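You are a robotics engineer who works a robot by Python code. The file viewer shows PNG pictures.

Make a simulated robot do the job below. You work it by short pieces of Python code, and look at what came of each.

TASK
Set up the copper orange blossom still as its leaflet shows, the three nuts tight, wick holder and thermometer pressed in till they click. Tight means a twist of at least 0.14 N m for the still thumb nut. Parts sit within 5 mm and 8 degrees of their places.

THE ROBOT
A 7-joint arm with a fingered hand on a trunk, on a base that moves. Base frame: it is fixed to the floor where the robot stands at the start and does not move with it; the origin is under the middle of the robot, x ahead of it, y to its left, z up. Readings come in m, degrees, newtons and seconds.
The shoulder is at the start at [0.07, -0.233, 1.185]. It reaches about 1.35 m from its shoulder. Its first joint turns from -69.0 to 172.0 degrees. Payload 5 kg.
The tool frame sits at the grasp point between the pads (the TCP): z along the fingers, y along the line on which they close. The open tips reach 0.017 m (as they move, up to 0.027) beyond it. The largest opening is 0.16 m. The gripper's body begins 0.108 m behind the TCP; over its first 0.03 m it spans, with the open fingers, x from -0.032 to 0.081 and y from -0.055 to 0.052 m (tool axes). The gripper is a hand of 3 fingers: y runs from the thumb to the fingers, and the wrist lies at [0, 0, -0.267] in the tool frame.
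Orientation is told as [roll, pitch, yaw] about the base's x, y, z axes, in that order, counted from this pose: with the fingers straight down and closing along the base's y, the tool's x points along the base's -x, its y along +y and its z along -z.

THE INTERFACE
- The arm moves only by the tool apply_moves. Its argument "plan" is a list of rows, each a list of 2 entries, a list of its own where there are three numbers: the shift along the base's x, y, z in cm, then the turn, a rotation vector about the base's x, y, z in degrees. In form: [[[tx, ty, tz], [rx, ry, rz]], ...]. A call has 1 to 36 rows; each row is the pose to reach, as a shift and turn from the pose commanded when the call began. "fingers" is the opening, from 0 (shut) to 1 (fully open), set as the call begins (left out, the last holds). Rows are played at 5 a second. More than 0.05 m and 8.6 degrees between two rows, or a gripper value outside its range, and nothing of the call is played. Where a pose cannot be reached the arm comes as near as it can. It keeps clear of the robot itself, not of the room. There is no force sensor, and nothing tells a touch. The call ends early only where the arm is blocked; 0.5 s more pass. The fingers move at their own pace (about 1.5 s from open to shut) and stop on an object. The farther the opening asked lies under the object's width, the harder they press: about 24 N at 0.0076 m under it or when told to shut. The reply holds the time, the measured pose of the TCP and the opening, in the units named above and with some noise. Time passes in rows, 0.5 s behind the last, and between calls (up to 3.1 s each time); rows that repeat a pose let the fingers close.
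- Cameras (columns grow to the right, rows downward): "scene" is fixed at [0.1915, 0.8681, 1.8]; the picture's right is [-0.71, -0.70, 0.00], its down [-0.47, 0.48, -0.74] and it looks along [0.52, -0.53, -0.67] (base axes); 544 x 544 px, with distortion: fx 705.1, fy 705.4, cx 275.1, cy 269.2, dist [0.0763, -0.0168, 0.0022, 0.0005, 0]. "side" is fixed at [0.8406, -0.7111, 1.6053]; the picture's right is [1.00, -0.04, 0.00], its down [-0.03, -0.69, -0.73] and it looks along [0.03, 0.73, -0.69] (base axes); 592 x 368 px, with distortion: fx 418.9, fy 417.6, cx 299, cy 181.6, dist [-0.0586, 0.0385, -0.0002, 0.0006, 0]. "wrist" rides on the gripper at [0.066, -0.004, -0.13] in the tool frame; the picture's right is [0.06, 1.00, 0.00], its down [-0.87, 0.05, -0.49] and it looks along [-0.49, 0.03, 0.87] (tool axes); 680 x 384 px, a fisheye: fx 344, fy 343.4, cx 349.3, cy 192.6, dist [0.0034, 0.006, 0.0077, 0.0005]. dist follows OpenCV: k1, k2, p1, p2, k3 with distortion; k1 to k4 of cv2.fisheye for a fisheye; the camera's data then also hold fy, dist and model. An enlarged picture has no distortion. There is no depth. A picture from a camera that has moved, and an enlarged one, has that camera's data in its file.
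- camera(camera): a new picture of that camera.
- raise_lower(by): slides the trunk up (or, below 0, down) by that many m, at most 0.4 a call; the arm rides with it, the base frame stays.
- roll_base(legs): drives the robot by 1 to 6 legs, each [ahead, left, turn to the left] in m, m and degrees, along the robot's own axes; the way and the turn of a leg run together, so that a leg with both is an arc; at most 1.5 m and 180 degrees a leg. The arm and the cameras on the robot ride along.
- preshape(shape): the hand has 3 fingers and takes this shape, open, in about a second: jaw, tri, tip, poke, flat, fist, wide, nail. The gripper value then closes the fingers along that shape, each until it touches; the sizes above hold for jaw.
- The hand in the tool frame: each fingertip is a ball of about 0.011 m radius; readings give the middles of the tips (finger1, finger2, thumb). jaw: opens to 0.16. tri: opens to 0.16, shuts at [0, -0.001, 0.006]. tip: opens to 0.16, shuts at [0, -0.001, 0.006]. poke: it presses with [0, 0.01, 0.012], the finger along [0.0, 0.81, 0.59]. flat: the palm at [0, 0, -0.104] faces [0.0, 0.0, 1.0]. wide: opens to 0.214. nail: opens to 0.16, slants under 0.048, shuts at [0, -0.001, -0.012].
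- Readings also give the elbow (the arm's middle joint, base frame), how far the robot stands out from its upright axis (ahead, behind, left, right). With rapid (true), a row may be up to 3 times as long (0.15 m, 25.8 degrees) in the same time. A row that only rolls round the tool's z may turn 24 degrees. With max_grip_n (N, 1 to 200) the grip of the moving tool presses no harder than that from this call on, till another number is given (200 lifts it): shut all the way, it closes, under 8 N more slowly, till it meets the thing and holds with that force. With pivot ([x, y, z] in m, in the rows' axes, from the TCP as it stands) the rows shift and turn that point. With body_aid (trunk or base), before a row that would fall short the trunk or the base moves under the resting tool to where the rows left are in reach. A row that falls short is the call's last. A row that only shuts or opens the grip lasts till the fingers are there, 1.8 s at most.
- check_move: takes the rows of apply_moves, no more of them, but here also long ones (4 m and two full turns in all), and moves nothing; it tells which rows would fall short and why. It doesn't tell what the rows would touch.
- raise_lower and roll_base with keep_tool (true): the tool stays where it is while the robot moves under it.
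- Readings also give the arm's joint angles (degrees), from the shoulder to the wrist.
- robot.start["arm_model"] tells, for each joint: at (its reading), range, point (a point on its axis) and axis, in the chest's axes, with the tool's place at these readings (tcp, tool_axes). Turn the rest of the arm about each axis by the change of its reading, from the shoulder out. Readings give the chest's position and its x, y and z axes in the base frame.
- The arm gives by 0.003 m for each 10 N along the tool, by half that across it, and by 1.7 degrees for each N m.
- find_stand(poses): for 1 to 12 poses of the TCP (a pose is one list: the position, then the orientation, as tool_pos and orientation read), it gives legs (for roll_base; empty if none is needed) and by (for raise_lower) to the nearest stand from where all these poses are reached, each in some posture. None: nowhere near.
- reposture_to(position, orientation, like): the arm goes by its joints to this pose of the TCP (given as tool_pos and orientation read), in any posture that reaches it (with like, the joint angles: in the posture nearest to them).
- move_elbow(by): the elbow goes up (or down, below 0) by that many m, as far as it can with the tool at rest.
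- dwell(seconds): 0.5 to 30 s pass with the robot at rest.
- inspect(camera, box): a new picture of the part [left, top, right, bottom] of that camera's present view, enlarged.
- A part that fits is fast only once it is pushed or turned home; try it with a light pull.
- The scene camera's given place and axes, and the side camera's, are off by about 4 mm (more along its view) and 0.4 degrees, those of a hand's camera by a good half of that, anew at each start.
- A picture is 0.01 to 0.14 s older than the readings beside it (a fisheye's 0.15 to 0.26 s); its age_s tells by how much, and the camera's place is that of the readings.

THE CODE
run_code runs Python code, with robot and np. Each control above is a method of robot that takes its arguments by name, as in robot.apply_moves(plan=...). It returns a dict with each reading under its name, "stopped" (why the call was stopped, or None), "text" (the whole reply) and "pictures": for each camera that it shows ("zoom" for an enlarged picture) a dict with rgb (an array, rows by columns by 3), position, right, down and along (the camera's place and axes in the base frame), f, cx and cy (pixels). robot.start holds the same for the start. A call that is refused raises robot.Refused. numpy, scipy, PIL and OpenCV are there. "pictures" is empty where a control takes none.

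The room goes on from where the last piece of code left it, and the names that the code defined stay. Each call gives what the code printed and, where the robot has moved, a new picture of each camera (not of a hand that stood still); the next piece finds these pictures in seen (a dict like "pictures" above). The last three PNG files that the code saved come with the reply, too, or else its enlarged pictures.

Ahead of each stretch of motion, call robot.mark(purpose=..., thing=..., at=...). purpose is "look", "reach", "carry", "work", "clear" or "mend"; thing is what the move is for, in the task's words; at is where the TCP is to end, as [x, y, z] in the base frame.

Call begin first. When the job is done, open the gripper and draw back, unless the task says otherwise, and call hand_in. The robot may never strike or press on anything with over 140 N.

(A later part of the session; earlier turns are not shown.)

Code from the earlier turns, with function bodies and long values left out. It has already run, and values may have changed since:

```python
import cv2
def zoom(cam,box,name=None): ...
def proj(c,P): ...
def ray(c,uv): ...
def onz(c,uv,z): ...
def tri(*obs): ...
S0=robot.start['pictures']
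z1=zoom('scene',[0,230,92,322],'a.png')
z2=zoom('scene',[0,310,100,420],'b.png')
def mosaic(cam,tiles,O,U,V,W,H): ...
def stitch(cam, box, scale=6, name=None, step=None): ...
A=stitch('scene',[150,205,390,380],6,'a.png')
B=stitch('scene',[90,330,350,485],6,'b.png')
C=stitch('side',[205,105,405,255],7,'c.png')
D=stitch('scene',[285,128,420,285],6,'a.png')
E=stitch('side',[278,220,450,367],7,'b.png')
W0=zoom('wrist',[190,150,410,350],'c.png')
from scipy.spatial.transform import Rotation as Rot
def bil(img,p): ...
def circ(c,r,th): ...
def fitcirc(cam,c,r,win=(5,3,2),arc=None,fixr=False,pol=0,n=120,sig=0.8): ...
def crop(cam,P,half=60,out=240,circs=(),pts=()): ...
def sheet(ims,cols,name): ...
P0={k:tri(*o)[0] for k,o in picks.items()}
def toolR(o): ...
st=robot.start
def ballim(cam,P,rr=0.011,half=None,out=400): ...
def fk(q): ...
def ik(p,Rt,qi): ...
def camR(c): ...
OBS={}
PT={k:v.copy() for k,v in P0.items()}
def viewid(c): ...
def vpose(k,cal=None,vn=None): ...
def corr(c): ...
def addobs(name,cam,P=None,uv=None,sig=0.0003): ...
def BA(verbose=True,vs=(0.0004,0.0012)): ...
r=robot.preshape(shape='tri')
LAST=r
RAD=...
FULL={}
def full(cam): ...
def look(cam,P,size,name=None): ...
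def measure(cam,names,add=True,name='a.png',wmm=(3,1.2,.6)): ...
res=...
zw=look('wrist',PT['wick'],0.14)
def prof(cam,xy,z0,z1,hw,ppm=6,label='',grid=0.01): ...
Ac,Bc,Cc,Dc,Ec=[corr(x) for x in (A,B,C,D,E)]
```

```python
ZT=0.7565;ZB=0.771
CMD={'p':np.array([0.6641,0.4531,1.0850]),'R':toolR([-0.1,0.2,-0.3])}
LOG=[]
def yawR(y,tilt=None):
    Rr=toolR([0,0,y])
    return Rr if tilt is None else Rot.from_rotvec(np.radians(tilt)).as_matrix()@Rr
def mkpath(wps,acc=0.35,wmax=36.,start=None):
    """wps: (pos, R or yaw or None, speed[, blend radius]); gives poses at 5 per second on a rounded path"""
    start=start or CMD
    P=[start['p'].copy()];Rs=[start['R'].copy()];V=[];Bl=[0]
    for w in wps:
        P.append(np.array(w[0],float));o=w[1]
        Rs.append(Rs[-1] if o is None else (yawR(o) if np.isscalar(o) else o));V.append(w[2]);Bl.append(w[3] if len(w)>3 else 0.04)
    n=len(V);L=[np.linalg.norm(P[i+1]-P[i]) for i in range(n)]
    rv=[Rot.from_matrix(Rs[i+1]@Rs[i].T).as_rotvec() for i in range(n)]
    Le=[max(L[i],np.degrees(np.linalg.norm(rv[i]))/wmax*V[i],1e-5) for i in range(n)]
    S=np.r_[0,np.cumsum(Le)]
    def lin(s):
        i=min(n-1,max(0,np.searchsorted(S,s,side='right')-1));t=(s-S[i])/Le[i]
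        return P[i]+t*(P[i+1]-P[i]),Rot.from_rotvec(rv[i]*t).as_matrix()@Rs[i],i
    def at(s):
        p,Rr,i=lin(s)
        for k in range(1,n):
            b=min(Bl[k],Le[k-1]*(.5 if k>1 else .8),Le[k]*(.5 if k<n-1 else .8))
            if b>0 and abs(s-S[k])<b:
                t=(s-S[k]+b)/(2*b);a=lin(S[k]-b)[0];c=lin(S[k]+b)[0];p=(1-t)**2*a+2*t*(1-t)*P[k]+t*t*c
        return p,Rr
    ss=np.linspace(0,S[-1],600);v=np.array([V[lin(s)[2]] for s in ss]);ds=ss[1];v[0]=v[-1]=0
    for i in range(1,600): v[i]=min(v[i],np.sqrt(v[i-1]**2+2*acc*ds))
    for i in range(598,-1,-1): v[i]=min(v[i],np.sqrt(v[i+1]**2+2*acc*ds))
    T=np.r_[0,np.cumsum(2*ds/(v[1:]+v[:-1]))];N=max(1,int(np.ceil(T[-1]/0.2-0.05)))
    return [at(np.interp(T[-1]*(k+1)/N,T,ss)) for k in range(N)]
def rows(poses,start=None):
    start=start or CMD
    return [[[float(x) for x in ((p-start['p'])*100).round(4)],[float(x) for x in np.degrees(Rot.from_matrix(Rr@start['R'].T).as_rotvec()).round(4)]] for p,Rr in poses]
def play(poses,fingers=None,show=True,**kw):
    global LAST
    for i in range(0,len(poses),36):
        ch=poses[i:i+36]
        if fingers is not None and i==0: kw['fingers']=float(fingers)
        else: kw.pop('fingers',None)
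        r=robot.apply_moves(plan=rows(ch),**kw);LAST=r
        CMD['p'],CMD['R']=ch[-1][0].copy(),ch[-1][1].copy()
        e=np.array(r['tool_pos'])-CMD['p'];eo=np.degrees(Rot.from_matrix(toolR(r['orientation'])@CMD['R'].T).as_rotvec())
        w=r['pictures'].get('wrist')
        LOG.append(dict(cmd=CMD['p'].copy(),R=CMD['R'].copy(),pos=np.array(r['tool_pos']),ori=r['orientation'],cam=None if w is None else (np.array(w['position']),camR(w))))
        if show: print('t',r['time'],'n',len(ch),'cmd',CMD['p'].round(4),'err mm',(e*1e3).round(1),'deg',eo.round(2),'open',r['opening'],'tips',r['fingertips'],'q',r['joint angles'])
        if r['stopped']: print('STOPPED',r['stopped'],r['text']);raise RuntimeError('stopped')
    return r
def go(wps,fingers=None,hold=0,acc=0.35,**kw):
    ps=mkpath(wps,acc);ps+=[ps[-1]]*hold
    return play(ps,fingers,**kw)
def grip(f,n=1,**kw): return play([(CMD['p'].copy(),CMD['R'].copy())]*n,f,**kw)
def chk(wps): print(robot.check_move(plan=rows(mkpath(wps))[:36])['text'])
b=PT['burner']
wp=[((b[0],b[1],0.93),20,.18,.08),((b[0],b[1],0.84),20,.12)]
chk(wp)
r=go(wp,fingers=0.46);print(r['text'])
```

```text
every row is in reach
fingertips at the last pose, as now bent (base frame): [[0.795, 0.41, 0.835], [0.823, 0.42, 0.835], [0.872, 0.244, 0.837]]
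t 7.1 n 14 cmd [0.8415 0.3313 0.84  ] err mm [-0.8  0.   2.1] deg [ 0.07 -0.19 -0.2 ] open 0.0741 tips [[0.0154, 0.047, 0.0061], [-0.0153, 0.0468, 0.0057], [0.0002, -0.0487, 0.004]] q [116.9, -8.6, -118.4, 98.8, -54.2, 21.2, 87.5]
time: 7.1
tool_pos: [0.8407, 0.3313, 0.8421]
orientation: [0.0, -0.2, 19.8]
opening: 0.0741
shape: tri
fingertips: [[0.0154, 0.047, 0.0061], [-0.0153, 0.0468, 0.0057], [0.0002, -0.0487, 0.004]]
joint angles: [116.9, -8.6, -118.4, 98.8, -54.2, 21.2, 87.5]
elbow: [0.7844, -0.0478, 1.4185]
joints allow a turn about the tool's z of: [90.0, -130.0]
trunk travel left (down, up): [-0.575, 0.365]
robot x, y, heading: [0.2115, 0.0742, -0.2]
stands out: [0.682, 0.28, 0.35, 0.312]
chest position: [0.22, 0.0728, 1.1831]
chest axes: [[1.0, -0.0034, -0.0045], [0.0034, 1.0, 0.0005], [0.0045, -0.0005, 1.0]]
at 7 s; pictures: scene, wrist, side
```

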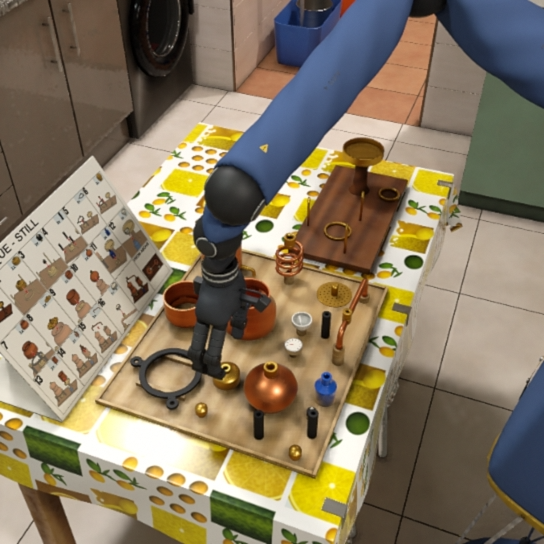

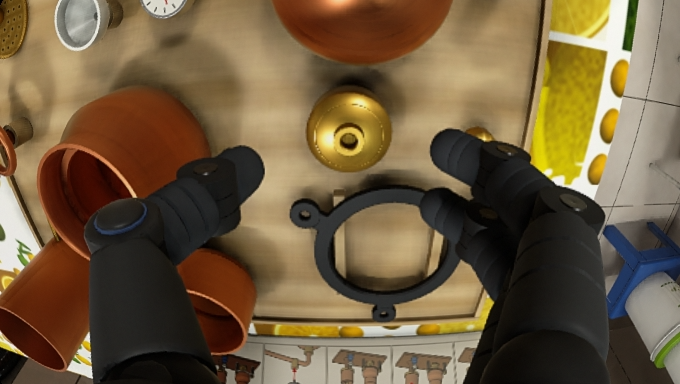

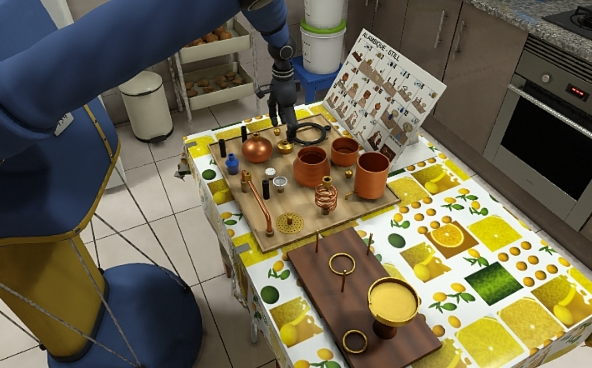

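```python
res=measure('wrist',['burner','ringA','ringB','ringC','funnel','pot','cooler'],add=False,name='c.png')
for k in ['burner','ringB','ringC','funnel']: addobs(k,res[k][0],P=res[k][1],sig=0.0002)
BA()
tp=np.array(LAST['tool_pos']);TR_=toolR(LAST['orientation'])
w=LAST['pictures']['wrist'];print('cam in tool',TR_.T@(w['position']-tp), (TR_.T@camR(w)).round(4))
w=S0['wrist'];print('cam in tool',toolR(st['orientation']).T@(w['position']-np.array(st['tool_pos'])),(toolR(st['orientation']).T@camR(w)).round(4))
z1=look('scene',tp+[0,0,.04],0.22);z2=look('side',tp+[0,0,.04],0.22)
def drawtips(z,r=None):
    r=r or LAST;im=z['rgb'].copy();im=(255*(im/255.)**0.6).astype(np.uint8)
    for t in np.array(r['tool_pos'])+np.array(r['fingertips'])@toolR(r['orientation']).T:
        u,v=proj(z,t)[0];cv2.circle(im,(int(u),int(v)),int(z['f']*.011/((t-z['position'])@z['along'])),(0,255,0),1)
    return im
sheet([drawtips(z1),drawtips(z2)],2,'a.png')
for k in ['burner','seat']: print(k,PT[k].round(4))
```

```text
burner [-0.86  1.12  0.  ] 8.69 0.06
ringA [-0.41  0.54  0.  ] 10.24 0.14
ringB [-0.03  1.88  0.  ] 11.06 0.06
ringC [-0.19  1.34  0.  ] 10.77 0.06
funnel [-0.69  0.59  0.  ] 20.03 0.02
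pot [-0.43  0.59  0.  ] 42.67 0.04
cooler [ 1.65 -0.56  0.  ] 41.07 0.11
scene [3.2 1.2 5.2] [-0.32  0.1  -0.19]
side [-0.6  4.1  4.4] [ 0.08  0.   -0.02]
wrist [ 0.9 -2.2 -3.7] [-0.17  0.02  0.1 ]
w0 [-0.01  0.11  0.13] [-0.034  0.01  -0.007]
w1 [ 0.16 -0.14 -0.26] [-0.005  0.014  0.007]
w2 [-0.13 -0.03  0.1 ] [ 0.023 -0.023  0.009]
median err mm 0.1 worst [('scene', 'wick', np.float64(1.7)), ('scene', 'bc1', np.float64(1.0)), ('scene', 'tc3', np.float64(0.9)), ('side', 'tip0_2', np.float64(0.8)), ('w0', 'funnel', np.float64(0.8)), ('side', 'bc1', np.float64(0.7))]
sd mm [1.24 1.36 1.44]
Traceback (most recent call last):
  File "code15", line 6, in <module>
    w=LAST['pictures']['wrist'];print('cam in tool',TR_.T@(w['position']-tp), (TR_.T@camR(w)).round(4))
      ~~~~~~~~~~~~~~~~^^^^^^^^^
KeyError: 'wrist'
at 7 s; pictures: c.png
```

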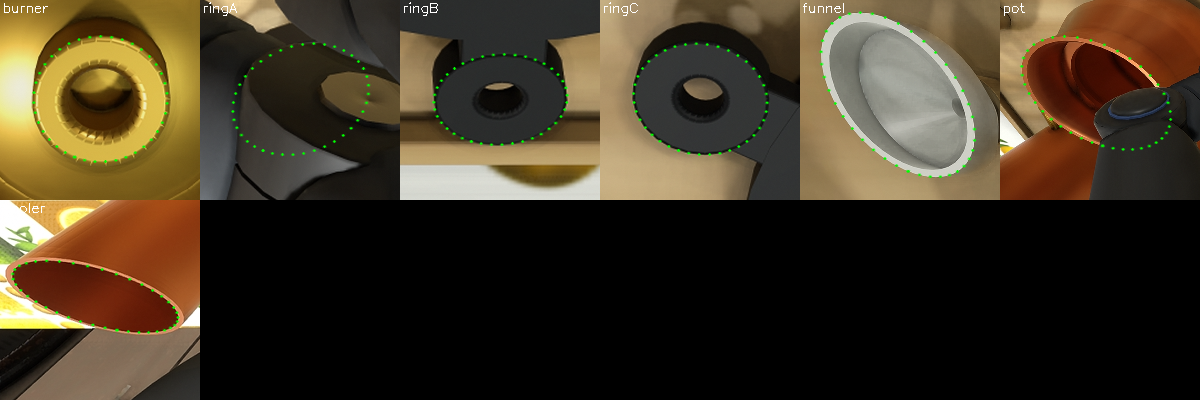

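```python
w=robot.camera(camera='wrist')['pictures']['wrist'];print('cam in tool',TR_.T@(w['position']-tp), (TR_.T@camR(w)).round(4))
w=S0['wrist'];print('cam in tool',toolR(st['orientation']).T@(w['position']-np.array(st['tool_pos'])),(toolR(st['orientation']).T@camR(w)).round(4))
z1=look('scene',tp+[0,0,.04],0.22);z2=look('side',tp+[0,0,.04],0.22)
def drawtips(z,r=None):
    r=r or LAST;im=z['rgb'].copy();im=(255*(im/255.)**0.6).astype(np.uint8)
    for t in np.array(r['tool_pos'])+np.array(r['fingertips'])@toolR(r['orientation']).T:
        u,v=proj(z,t)[0];cv2.circle(im,(int(u),int(v)),int(z['f']*.011/((t-z['position'])@z['along'])),(0,255,0),1)
    return im
sheet([drawtips(z1),drawtips(z2)],2,'a.png')
for k in ['burner','seat','sl1']: print(k,PT[k].round(4))
```

```text
cam in tool [ 0.06702159 -0.00408589 -0.12943474] [[ 6.260e-02 -8.686e-01 -4.915e-01]
 [ 9.980e-01  5.470e-02  3.050e-02]
 [ 4.000e-04 -4.925e-01  8.703e-01]]
cam in tool [ 0.06613472 -0.00298498 -0.13138477] [[ 0.0614 -0.869  -0.4909]
 [ 0.9981  0.0542  0.0289]
 [ 0.0015 -0.4918  0.8707]]
burner [0.84   0.3318 0.7926]
seat [ 0.9673 -0.1283  0.7779]
sl1 [0.71   0.3742 0.8199]
at 7 s; pictures: a.png
```

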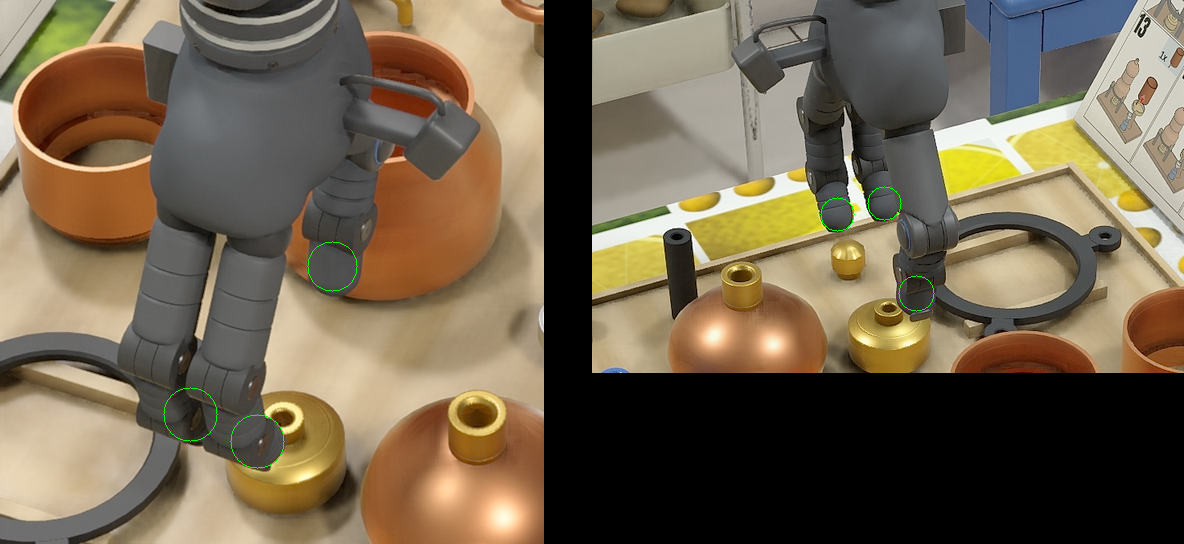

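```python
for n,a,b_ in [('thPIP',(381,152),(317,235)),('thDIP',(366,227),(306,272)),('fPIP',(255,385),(216,146)),('fDIP',(263,443),(221,181))]:
    p,e=tri((z1,a),(z2,b_));print(n,(TR_.T@(p-tp)*1e3).round(1),np.round(e,4))
```

```text
thPIP [ 13.2 -68.5 -54. ] [0.0017 0.0017]
thDIP [ 13.8 -55.  -20.3] [0.0001 0.0001]
fPIP [ 25.6  57.5 -42.1] [0.0031 0.0031]
fDIP [ 25.9  60.2 -13. ] [0.0002 0.0002]
at 7 s; pictures: none, as the robot has not moved
```

```python
CT=np.array([0.0664,-0.0036,-0.1304])
def est():
    w=robot.camera(camera='wrist')['pictures']['wrist']
    pc=np.array(w['position'])-CMD['R']@CT;pr=np.array(LAST['tool_pos'])
    LOG[-1]['cam']=(np.array(w['position']),camR(w))
    print('bias mm: reading',((pr-CMD['p'])*1e3).round(1),'camera',((pc-CMD['p'])*1e3).round(1))
est()
b=PT['burner'];ZT=0.7575;ZB=0.772
go([((b[0],b[1],0.779),20,.08)]);est()
grip(0,max_grip_n=16);est()
res=measure('wrist',['burner'],add=False,name='c.png')
z1=look('scene',b,0.15);z2=look('side',b,0.15);sheet([drawtips(z1),drawtips(z2)],2,'a.png')
```

```text
bias mm: reading [-0.8  0.   2.1] camera [-1.7 -0.6  0.9]
t 8.6 n 5 cmd [0.84   0.3318 0.779 ] err mm [ 1.1 -1.8 15.5] deg [-2.37 -1.39 -0.31] open 0.0748 tips [[0.0154, 0.047, 0.0061], [-0.0153, 0.0468, 0.0057], [-0.0004, -0.0489, 0.0024]] q [114.0, -11.7, -121.2, 96.8, -54.4, 18.7, 87.6]
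bias mm: reading [ 1.1 -1.8 15.5] camera [-2.6  5.3 13.1]
t 13.7 n 1 cmd [0.84   0.3318 0.779 ] err mm [ 0.3 -1.4 15.2] deg [-2.49 -1.34  0.09] open 0.0367 tips [[0.0149, 0.008, 0.0055], [-0.0158, 0.0078, 0.0046], [-0.0004, -0.0489, 0.0024]] q [114.1, -11.7, -121.2, 96.7, -54.5, 18.9, 87.3]
bias mm: reading [ 0.3 -1.4 15.2] camera [-3.2  5.1 14.3]
burner [ 0.18 -0.09  0.  ] 8.77 0.26
at 14 s; pictures: scene, wrist, side, c.png, a.png
```

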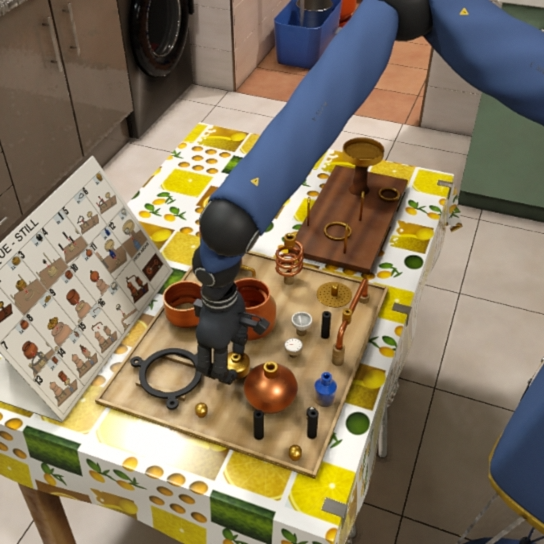

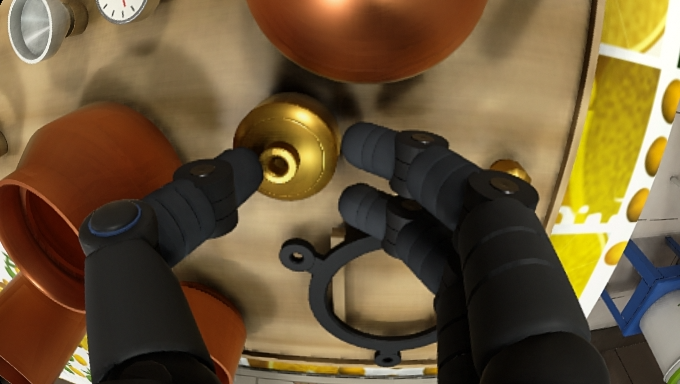

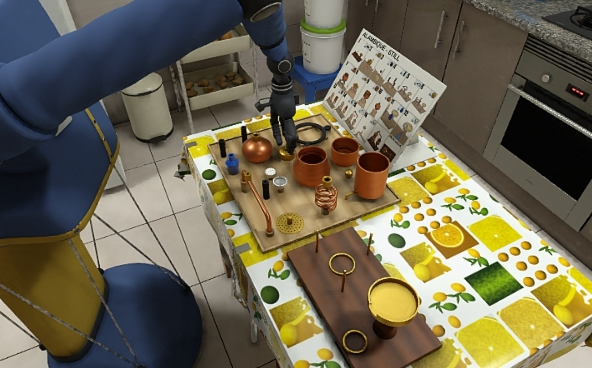

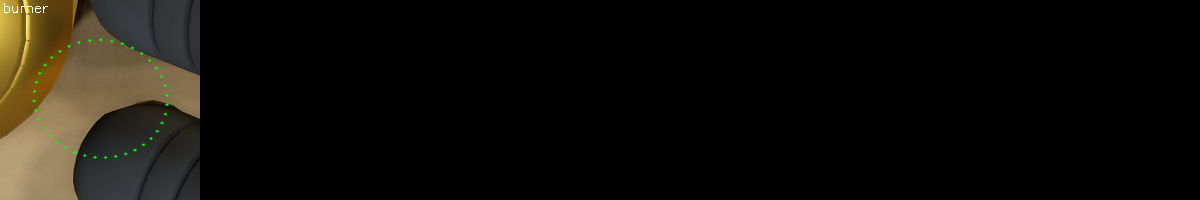

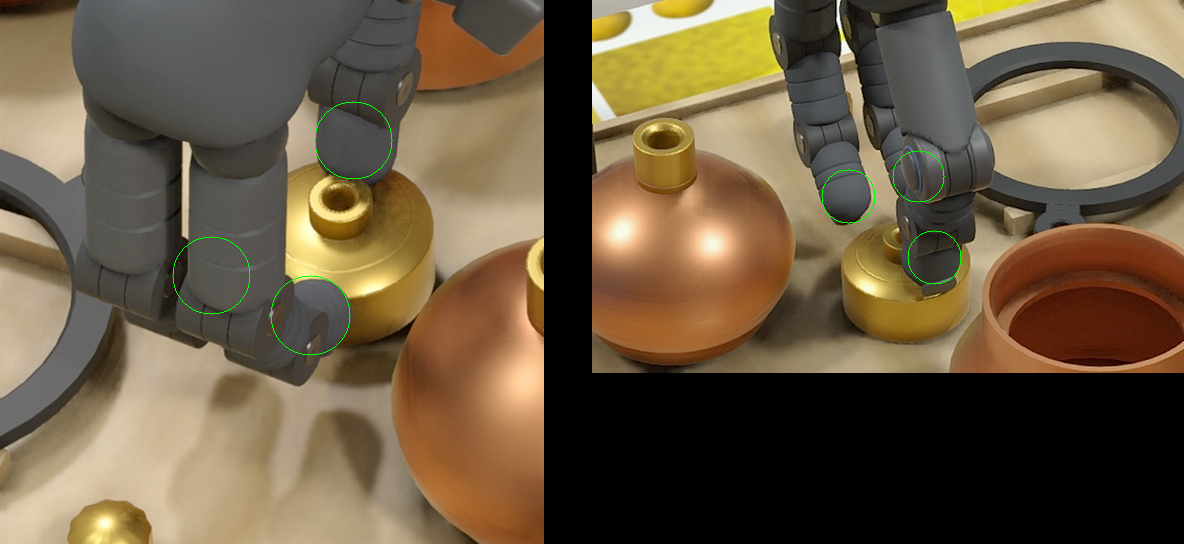

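```python
tp=np.array(LAST['tool_pos']);TR_=toolR(LAST['orientation']);th=tp+TR_@np.array(LAST['fingertips'][2]);print('thumb',th)
print('burner now',tri((z1,(340,197)),(z2,(307,233))))
za_=look('scene',th+[0,0,.02],0.16);zb_=look('side',th+[0,0,.02],0.14);zc_=look('wrist',th,0.16)
sheet([drawtips(za_),drawtips(zb_),drawtips(zc_)],2,'a.png')
res=measure('side',['pot','helmet'],add=False,name='c.png')
```

```text
thumb [0.85750087 0.2845605  0.79419441]
burner now (array([0.84440654, 0.30128805, 0.79400445]), [0.0007376581150305857, 0.0007376581150306587])
pot [-0.01 -0.15  0.  ] 39.66 0.08
helmet [0.19 0.09 0.  ] 12.06 0.08
at 18 s; pictures: a.png, c.png
```

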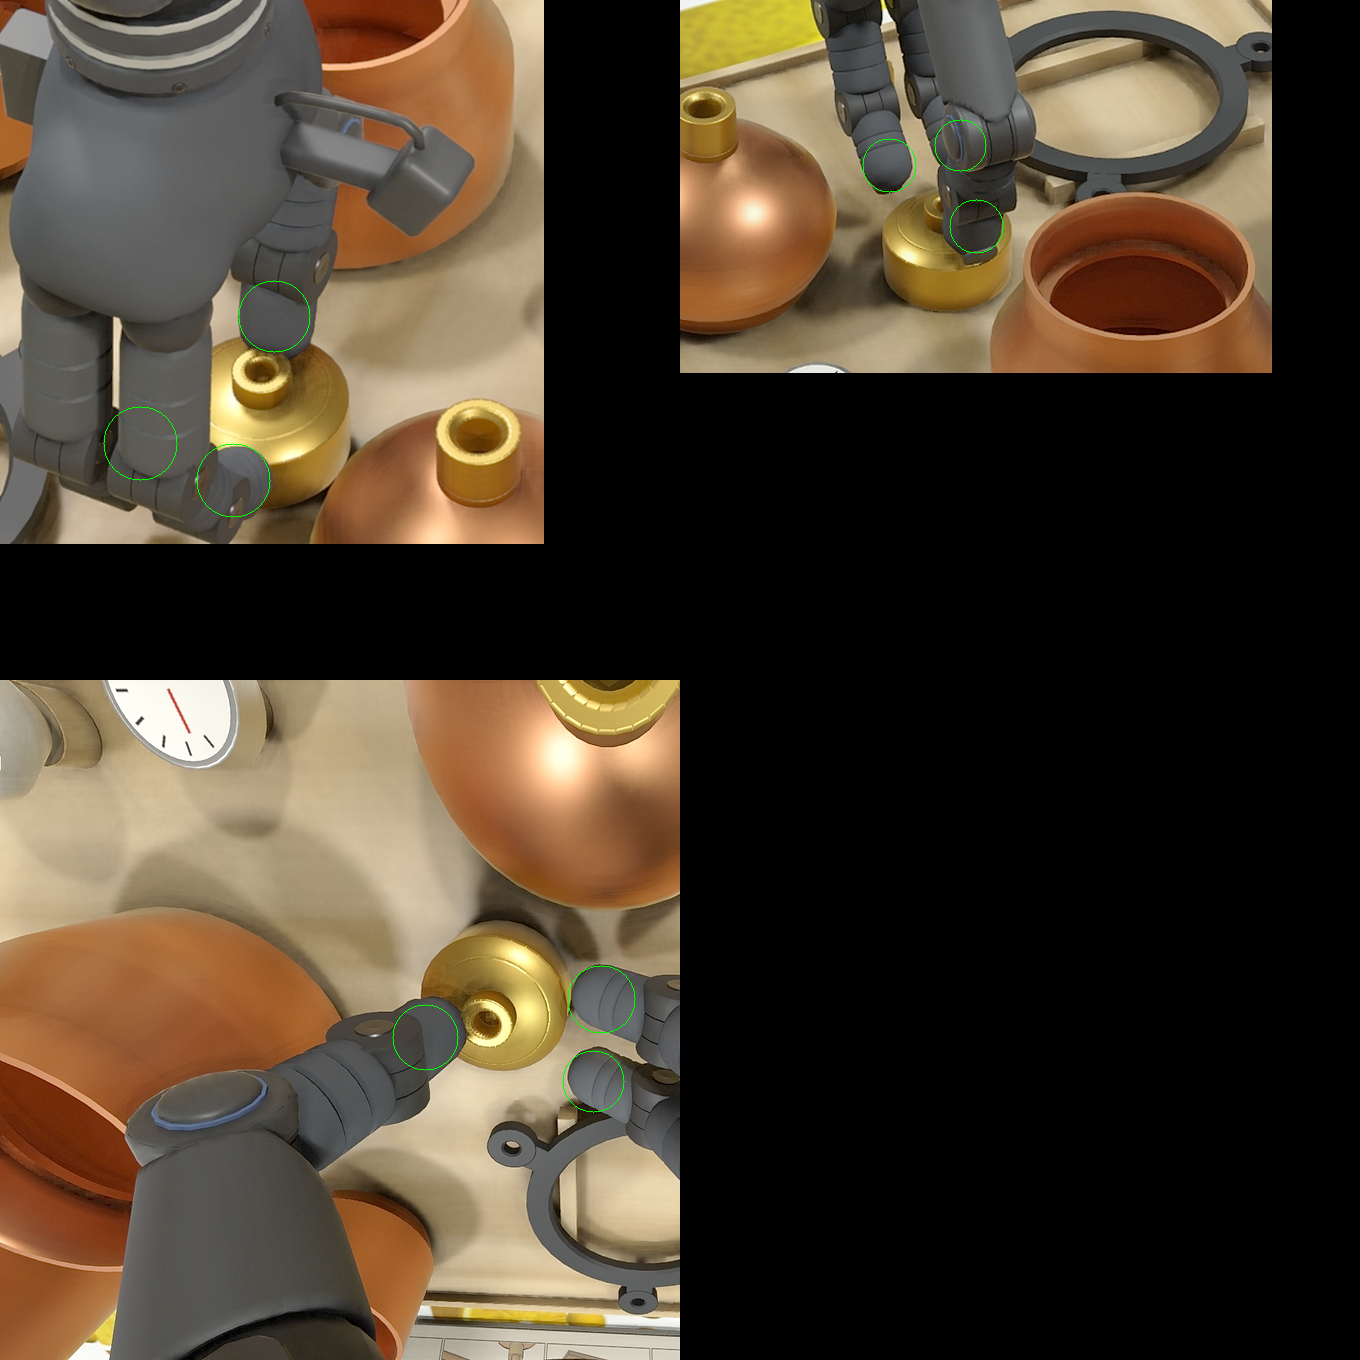

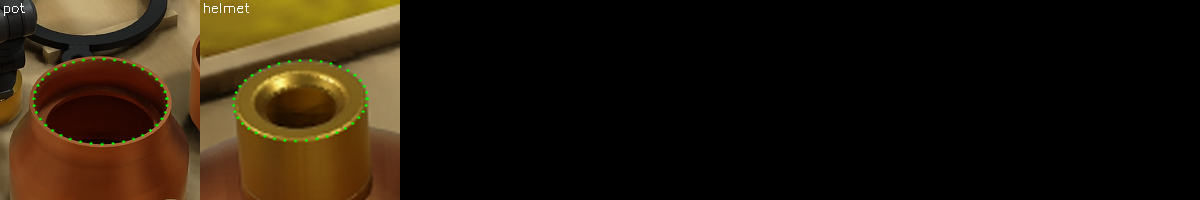

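```python
s_={'p':LOG[0]['cmd'].copy(),'R':LOG[0]['R'].copy()}
print(rows(mkpath([((0.84,0.3318,0.779),20,.08)],start=s_),start=s_))
print(LAST['text'])
res=measure('side',['ringA','ringB','sl1','sl2','column'],add=False,name='c.png')
za_=look('scene',th+[0,0,-.01],0.06);zb_=look('side',th+[0,0,-.01],0.06);zc_=look('wrist',th+[0,0.01,-.01],0.07)
sheet([drawtips(za_),drawtips(zb_),drawtips(zc_)],2,'a.png')
```

```text
[[[-0.0167, 0.0057, -0.6877], [0.0, 0.0, 0.0]], [[-0.0547, 0.0188, -2.2572], [0.0, 0.0, 0.0]], [[-0.0932, 0.032, -3.8428], [0.0, 0.0, 0.0]], [[-0.1312, 0.045, -5.4123], [0.0, 0.0, 0.0]], [[-0.1479, 0.0508, -6.1], [0.0, 0.0, 0.0]]]
time: 13.7
tool_pos: [0.8403, 0.3304, 0.7942]
orientation: [-2.8, -0.4, 20.1]
opening: 0.0367
shape: tri
fingertips: [[0.0149, 0.008, 0.0055], [-0.0158, 0.0078, 0.0046], [-0.0004, -0.0489, 0.0024]]
joint angles: [114.1, -11.7, -121.2, 96.7, -54.5, 18.9, 87.3]
elbow: [0.7869, -0.0145, 1.386]
joints allow a turn about the tool's z of: [90.0, -120.0]
trunk travel left (down, up): [-0.575, 0.365]
robot x, y, heading: [0.2115, 0.0742, -0.2]
stands out: [0.677, 0.28, 0.329, 0.317]
chest position: [0.2174, 0.0719, 1.182]
chest axes: [[1.0, -0.0035, -0.0024], [0.0035, 1.0, 0.0014], [0.0024, -0.0014, 1.0]]
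ringA [1.36 0.08 0.  ] 12.52 0.28
ringB [-0.1  -0.29  0.  ] 10.82 0.07
sl1 [-0.04 -0.17  0.  ] 8.82 0.04
sl2 [-0.02 -0.06  0.  ] 8.82 0.05
column [-0.05  0.02  0.  ] 39.64 0.06
at 21 s; pictures: c.png, a.png
```

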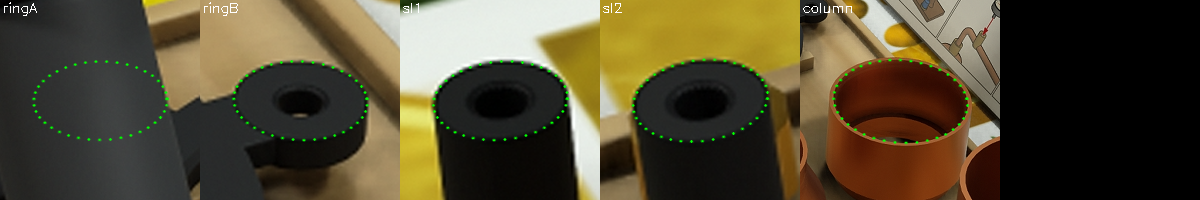

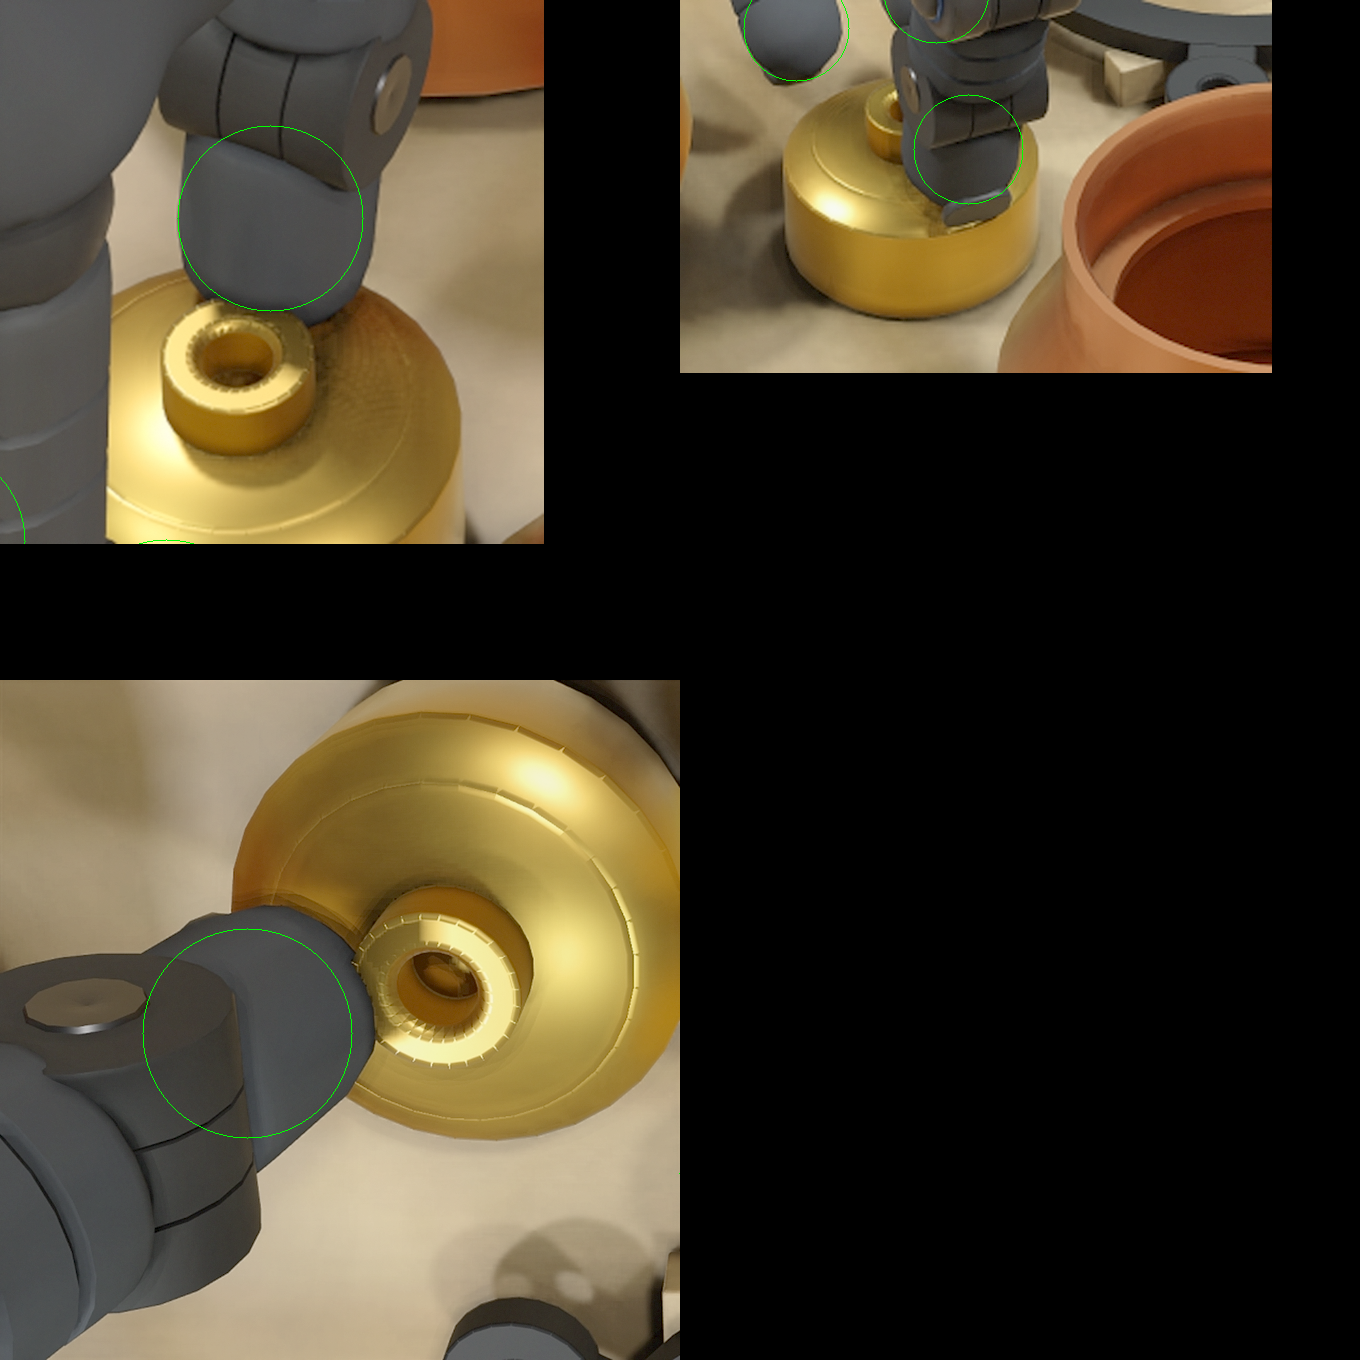

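```python
PT['burner2']=np.array([0.8444,0.3013,0.7926]);RAD['burner2']=.0088
res=measure('scene',['burner2'],add=False,name='c.png');b=res['burner2'][1];print(b)
print('batten end',onz(zb_,(448,68),0.766))
robot.mark(purpose='mend',thing='burner',at=[b[0],b[1],0.779])
go([((0.8405,0.331,0.828),20,.08,.012),((b[0],b[1],0.828),3,.08)],fingers=0.46);est()
PT['burner2']=b.copy()
res=measure('wrist',['burner2','ringB','ringC','funnel','pot'],add=False,name='c.png')
```

```text
burner2 [ 1.3  -0.71  0.  ] 8.73 0.06
[0.84569898 0.30059326 0.7926    ]
batten end [0.89210582 0.34490099 0.766     ]
t 25.0 n 7 cmd [0.8457 0.3006 0.828 ] err mm [-0.4 -0.8  1.8] deg [0.1  0.01 0.  ] open 0.0731 tips [[0.0151, 0.0463, 0.0059], [-0.0143, 0.0469, 0.0057], [-0.0001, -0.0491, 0.0053]] q [114.7, -5.2, -117.8, 101.0, -56.0, 18.5, 102.5]
bias mm: reading [-0.4 -0.8  1.8] camera [-1.1 -1.2  1. ]
burner2 [-0.12  0.31  0.  ] 8.58 0.08
ringB [-0.8  -2.12  0.  ] 10.76 0.06
ringC [-0.02 -0.69  0.  ] 10.56 0.06
funnel [0.15 1.53 0.  ] 19.7 0.02
pot [-0.6  -2.31  0.  ] 42.34 0.21
at 25 s; pictures: scene, wrist, side, c.png
```

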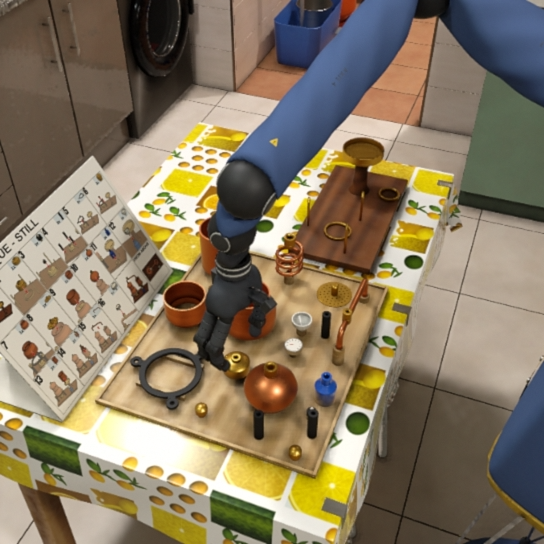

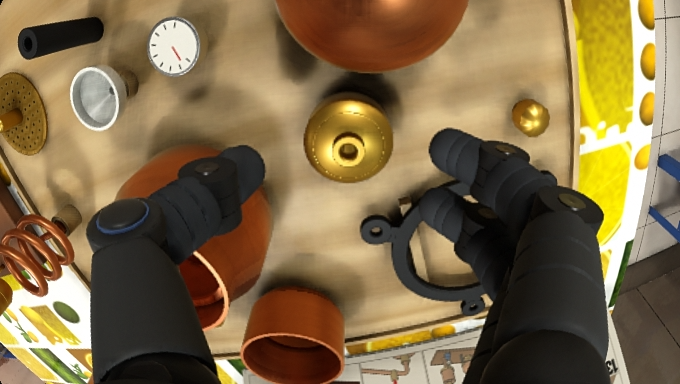

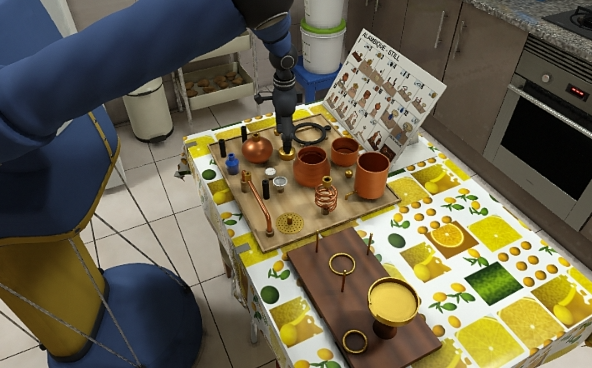

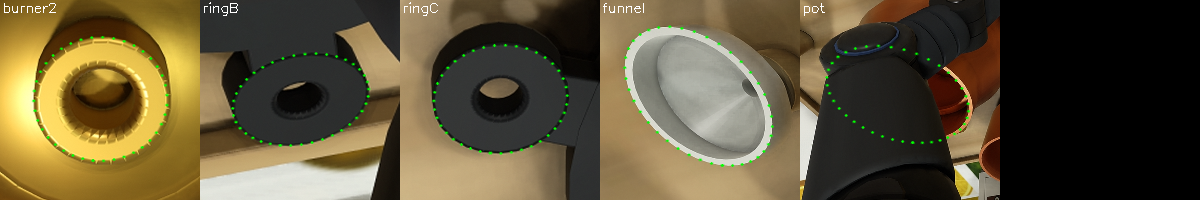

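```python
for k in ['ringB','ringC','funnel']: addobs(k,res[k][0],P=res[k][1],sig=0.0002)
addobs('burner2',res['burner2'][0],P=res['burner2'][1],sig=0.0002)
r_=measure('scene',['burner2'],add=True,name='c.png')
BA(vs=(0.0007,0.002));print(PT['burner2'],PT['seat'],PT['sl1'])
CMD['p']+=np.array([-.0009,-.0007,.0012])
def guard(tol=0.004):
    e=np.array(LAST['tool_pos'])-CMD['p']
    if np.linalg.norm(e)>tol: raise RuntimeError('hand off its aim by %s mm'%(e*1e3).round(1))
b=PT['burner2'].copy()
robot.mark(purpose='reach',thing='burner',at=[b[0],b[1],0.780])
go([((b[0],b[1],0.780),3,.05)]);est();guard()
res=measure('wrist',['burner2'],add=False,name='c.png')
assert np.linalg.norm(res['burner2'][1]-b)<0.003 and abs(res['burner2'][2]-.0087)<.0005
grip(0,max_grip_n=16);est()
z1=look('scene',b,0.15);z2=look('side',b,0.15);sheet([drawtips(z1),drawtips(z2)],2,'a.png')
```

```text
burner2 [-0.34  0.73  0.  ] 8.38 0.05
scene [3.2 0.4 3.2] [-0.34  0.09 -0.17]
side [-0.2  4.8  1.3] [ 0.06  0.03 -0.  ]
wrist [ 0.5 -1.9 -3.9] [-0.16  0.04  0.1 ]
w0 [-0.01 -0.12  0.23] [-0.032  0.007  0.011]
w1 [ 0.35 -0.16 -0.2 ] [-0.03   0.011  0.033]
w2 [-0.41  0.03  0.95] [ 0.031 -0.049  0.055]
w7 [ 0.1   0.1  -1.09] [-0.011  0.042 -0.075]
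median err mm 0.1 worst [('scene', 'wick', np.float64(1.6)), ('scene', 'tc3', np.float64(0.9)), ('scene', 'bc1', np.float64(0.9)), ('side', 'tip0_2', np.float64(0.9)), ('w0', 'funnel', np.float64(0.8)), ('side', 'bc1', np.float64(0.7))]
sd mm [1.3  1.4  1.47]
[0.84634504 0.30085882 0.79150909] [ 0.96842854 -0.12974436  0.77674651] [0.71061998 0.37398865 0.818996  ]
t 26.6 n 6 cmd [0.8463 0.3009 0.78  ] err mm [-0.6 -1.   0.7] deg [0.29 0.12 0.2 ] open 0.0731 tips [[0.0151, 0.0463, 0.0059], [-0.0143, 0.0469, 0.0057], [-0.0001, -0.0491, 0.0053]] q [111.2, -6.4, -120.2, 99.7, -54.6, 15.4, 102.0]
bias mm: reading [-0.6 -1.   0.7] camera [-0.2 -0.8  0.1]
burner2 [ 0.23 -0.3   0.  ] 8.66 0.09
t 28.4 n 1 cmd [0.8463 0.3009 0.78  ] err mm [-0.4 -1.2  0.7] deg [0.2  0.01 0.1 ] open 0.0424 tips [[0.0152, 0.0315, 0.0061], [-0.0151, 0.0339, 0.0068], [-0.0005, -0.0313, 0.005]] q [111.2, -6.3, -120.2, 99.7, -54.6, 15.3, 102.0]
bias mm: reading [-0.4 -1.2  0.7] camera [-0.1 -1.1  0.1]
at 28 s; pictures: scene, wrist, side, c.png, a.png
```

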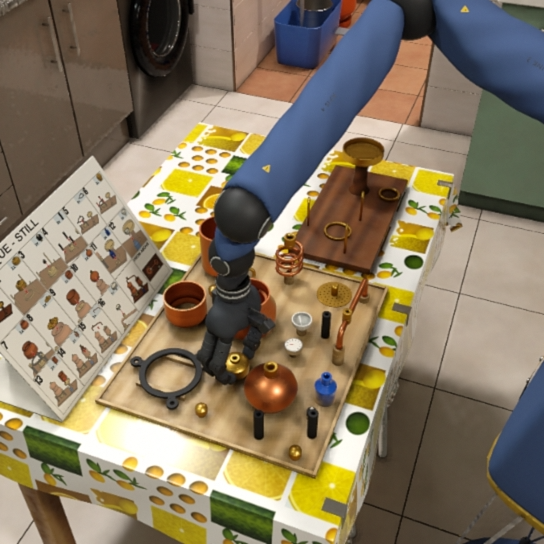

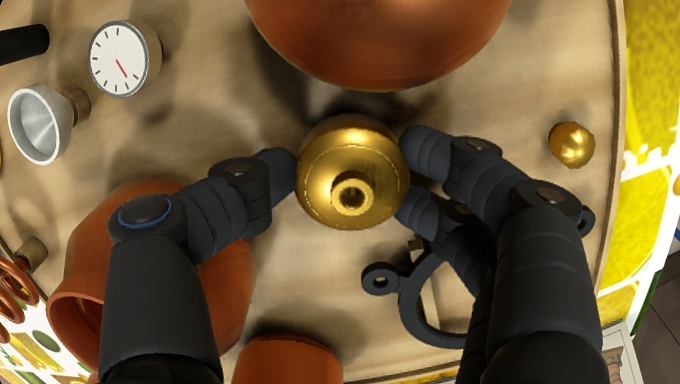

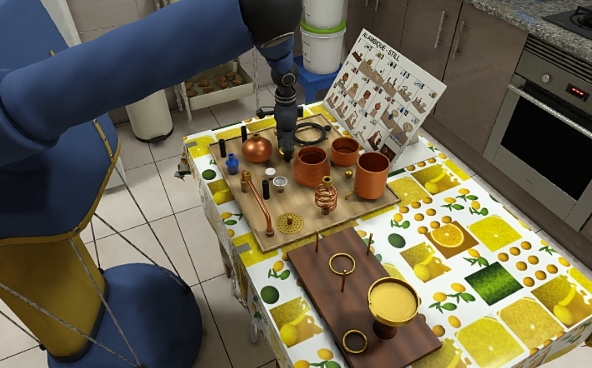

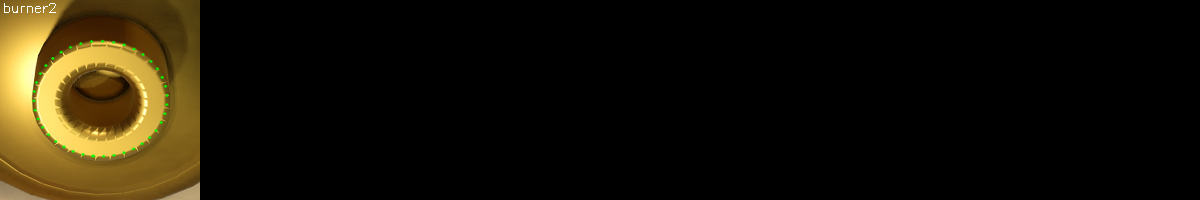

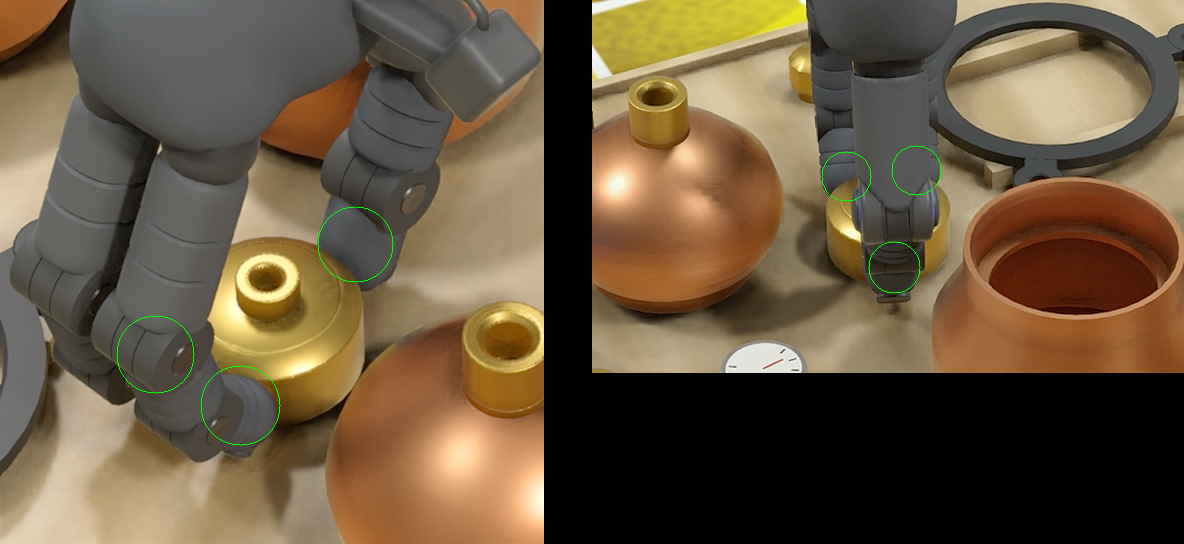

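```python
res=measure('wrist',['burner2'],add=False,name='c.png');c=res['burner2'][1]
off=CMD['R'].T@(c-CMD['p']);print('neck top in tool mm',(off*1e3).round(1))
ZT=0.7565;ZB=0.771
s=PT['seat'];Rn=yawR(17);tgt=np.array([s[0],s[1],0])-(Rn@off)*[1,1,0];tgt[2]=0.780+ZB-ZT
robot.mark(purpose='carry',thing='burner',at=list(map(float,tgt)))
p=CMD['p'].copy()
go([((p[0],p[1],0.945),3,.18,.06),((tgt[0],tgt[1],0.945),17,.22,.06),((tgt[0],tgt[1],tgt[2]+0.02),17,.12)]);est()
PT['held']=CMD['p']+CMD['R']@off;RAD['held']=.0088
for cam in ['scene','side','wrist']: measure(cam,['held'],add=False,name='c.png')
z1=look('scene',s+[0,0,.02],0.16);z2=look('side',s+[0,0,.02],0.13);sheet([drawtips(z1),drawtips(z2)],2,'a.png')
```

```text
burner2 [-0.01 -0.67  0.  ] 8.44 0.15
neck top in tool mm [  0.   -0.7 -11.5]
t 33.5 n 23 cmd [ 0.9683 -0.1291  0.8145] err mm [-2.2 -0.3  0.3] deg [ 0.37 -0.2   0.  ] open 0.0421 tips [[0.0152, 0.0315, 0.0061], [-0.0141, 0.0332, 0.0065], [-0.0005, -0.0313, 0.005]] q [113.6, 33.5, -126.6, 106.6, -62.4, 12.1, 52.6]
bias mm: reading [-2.2 -0.3  0.3] camera [-2.  -0.5 -1.9]
held [ 0.35 -1.11  0.  ] 9.62 0.26
held [0.99 0.17 0.  ] 8.22 0.21
held [-0.09  0.88  0.  ] 8.02 0.15
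at 33 s; pictures: scene, wrist, side, c.png, a.png
```

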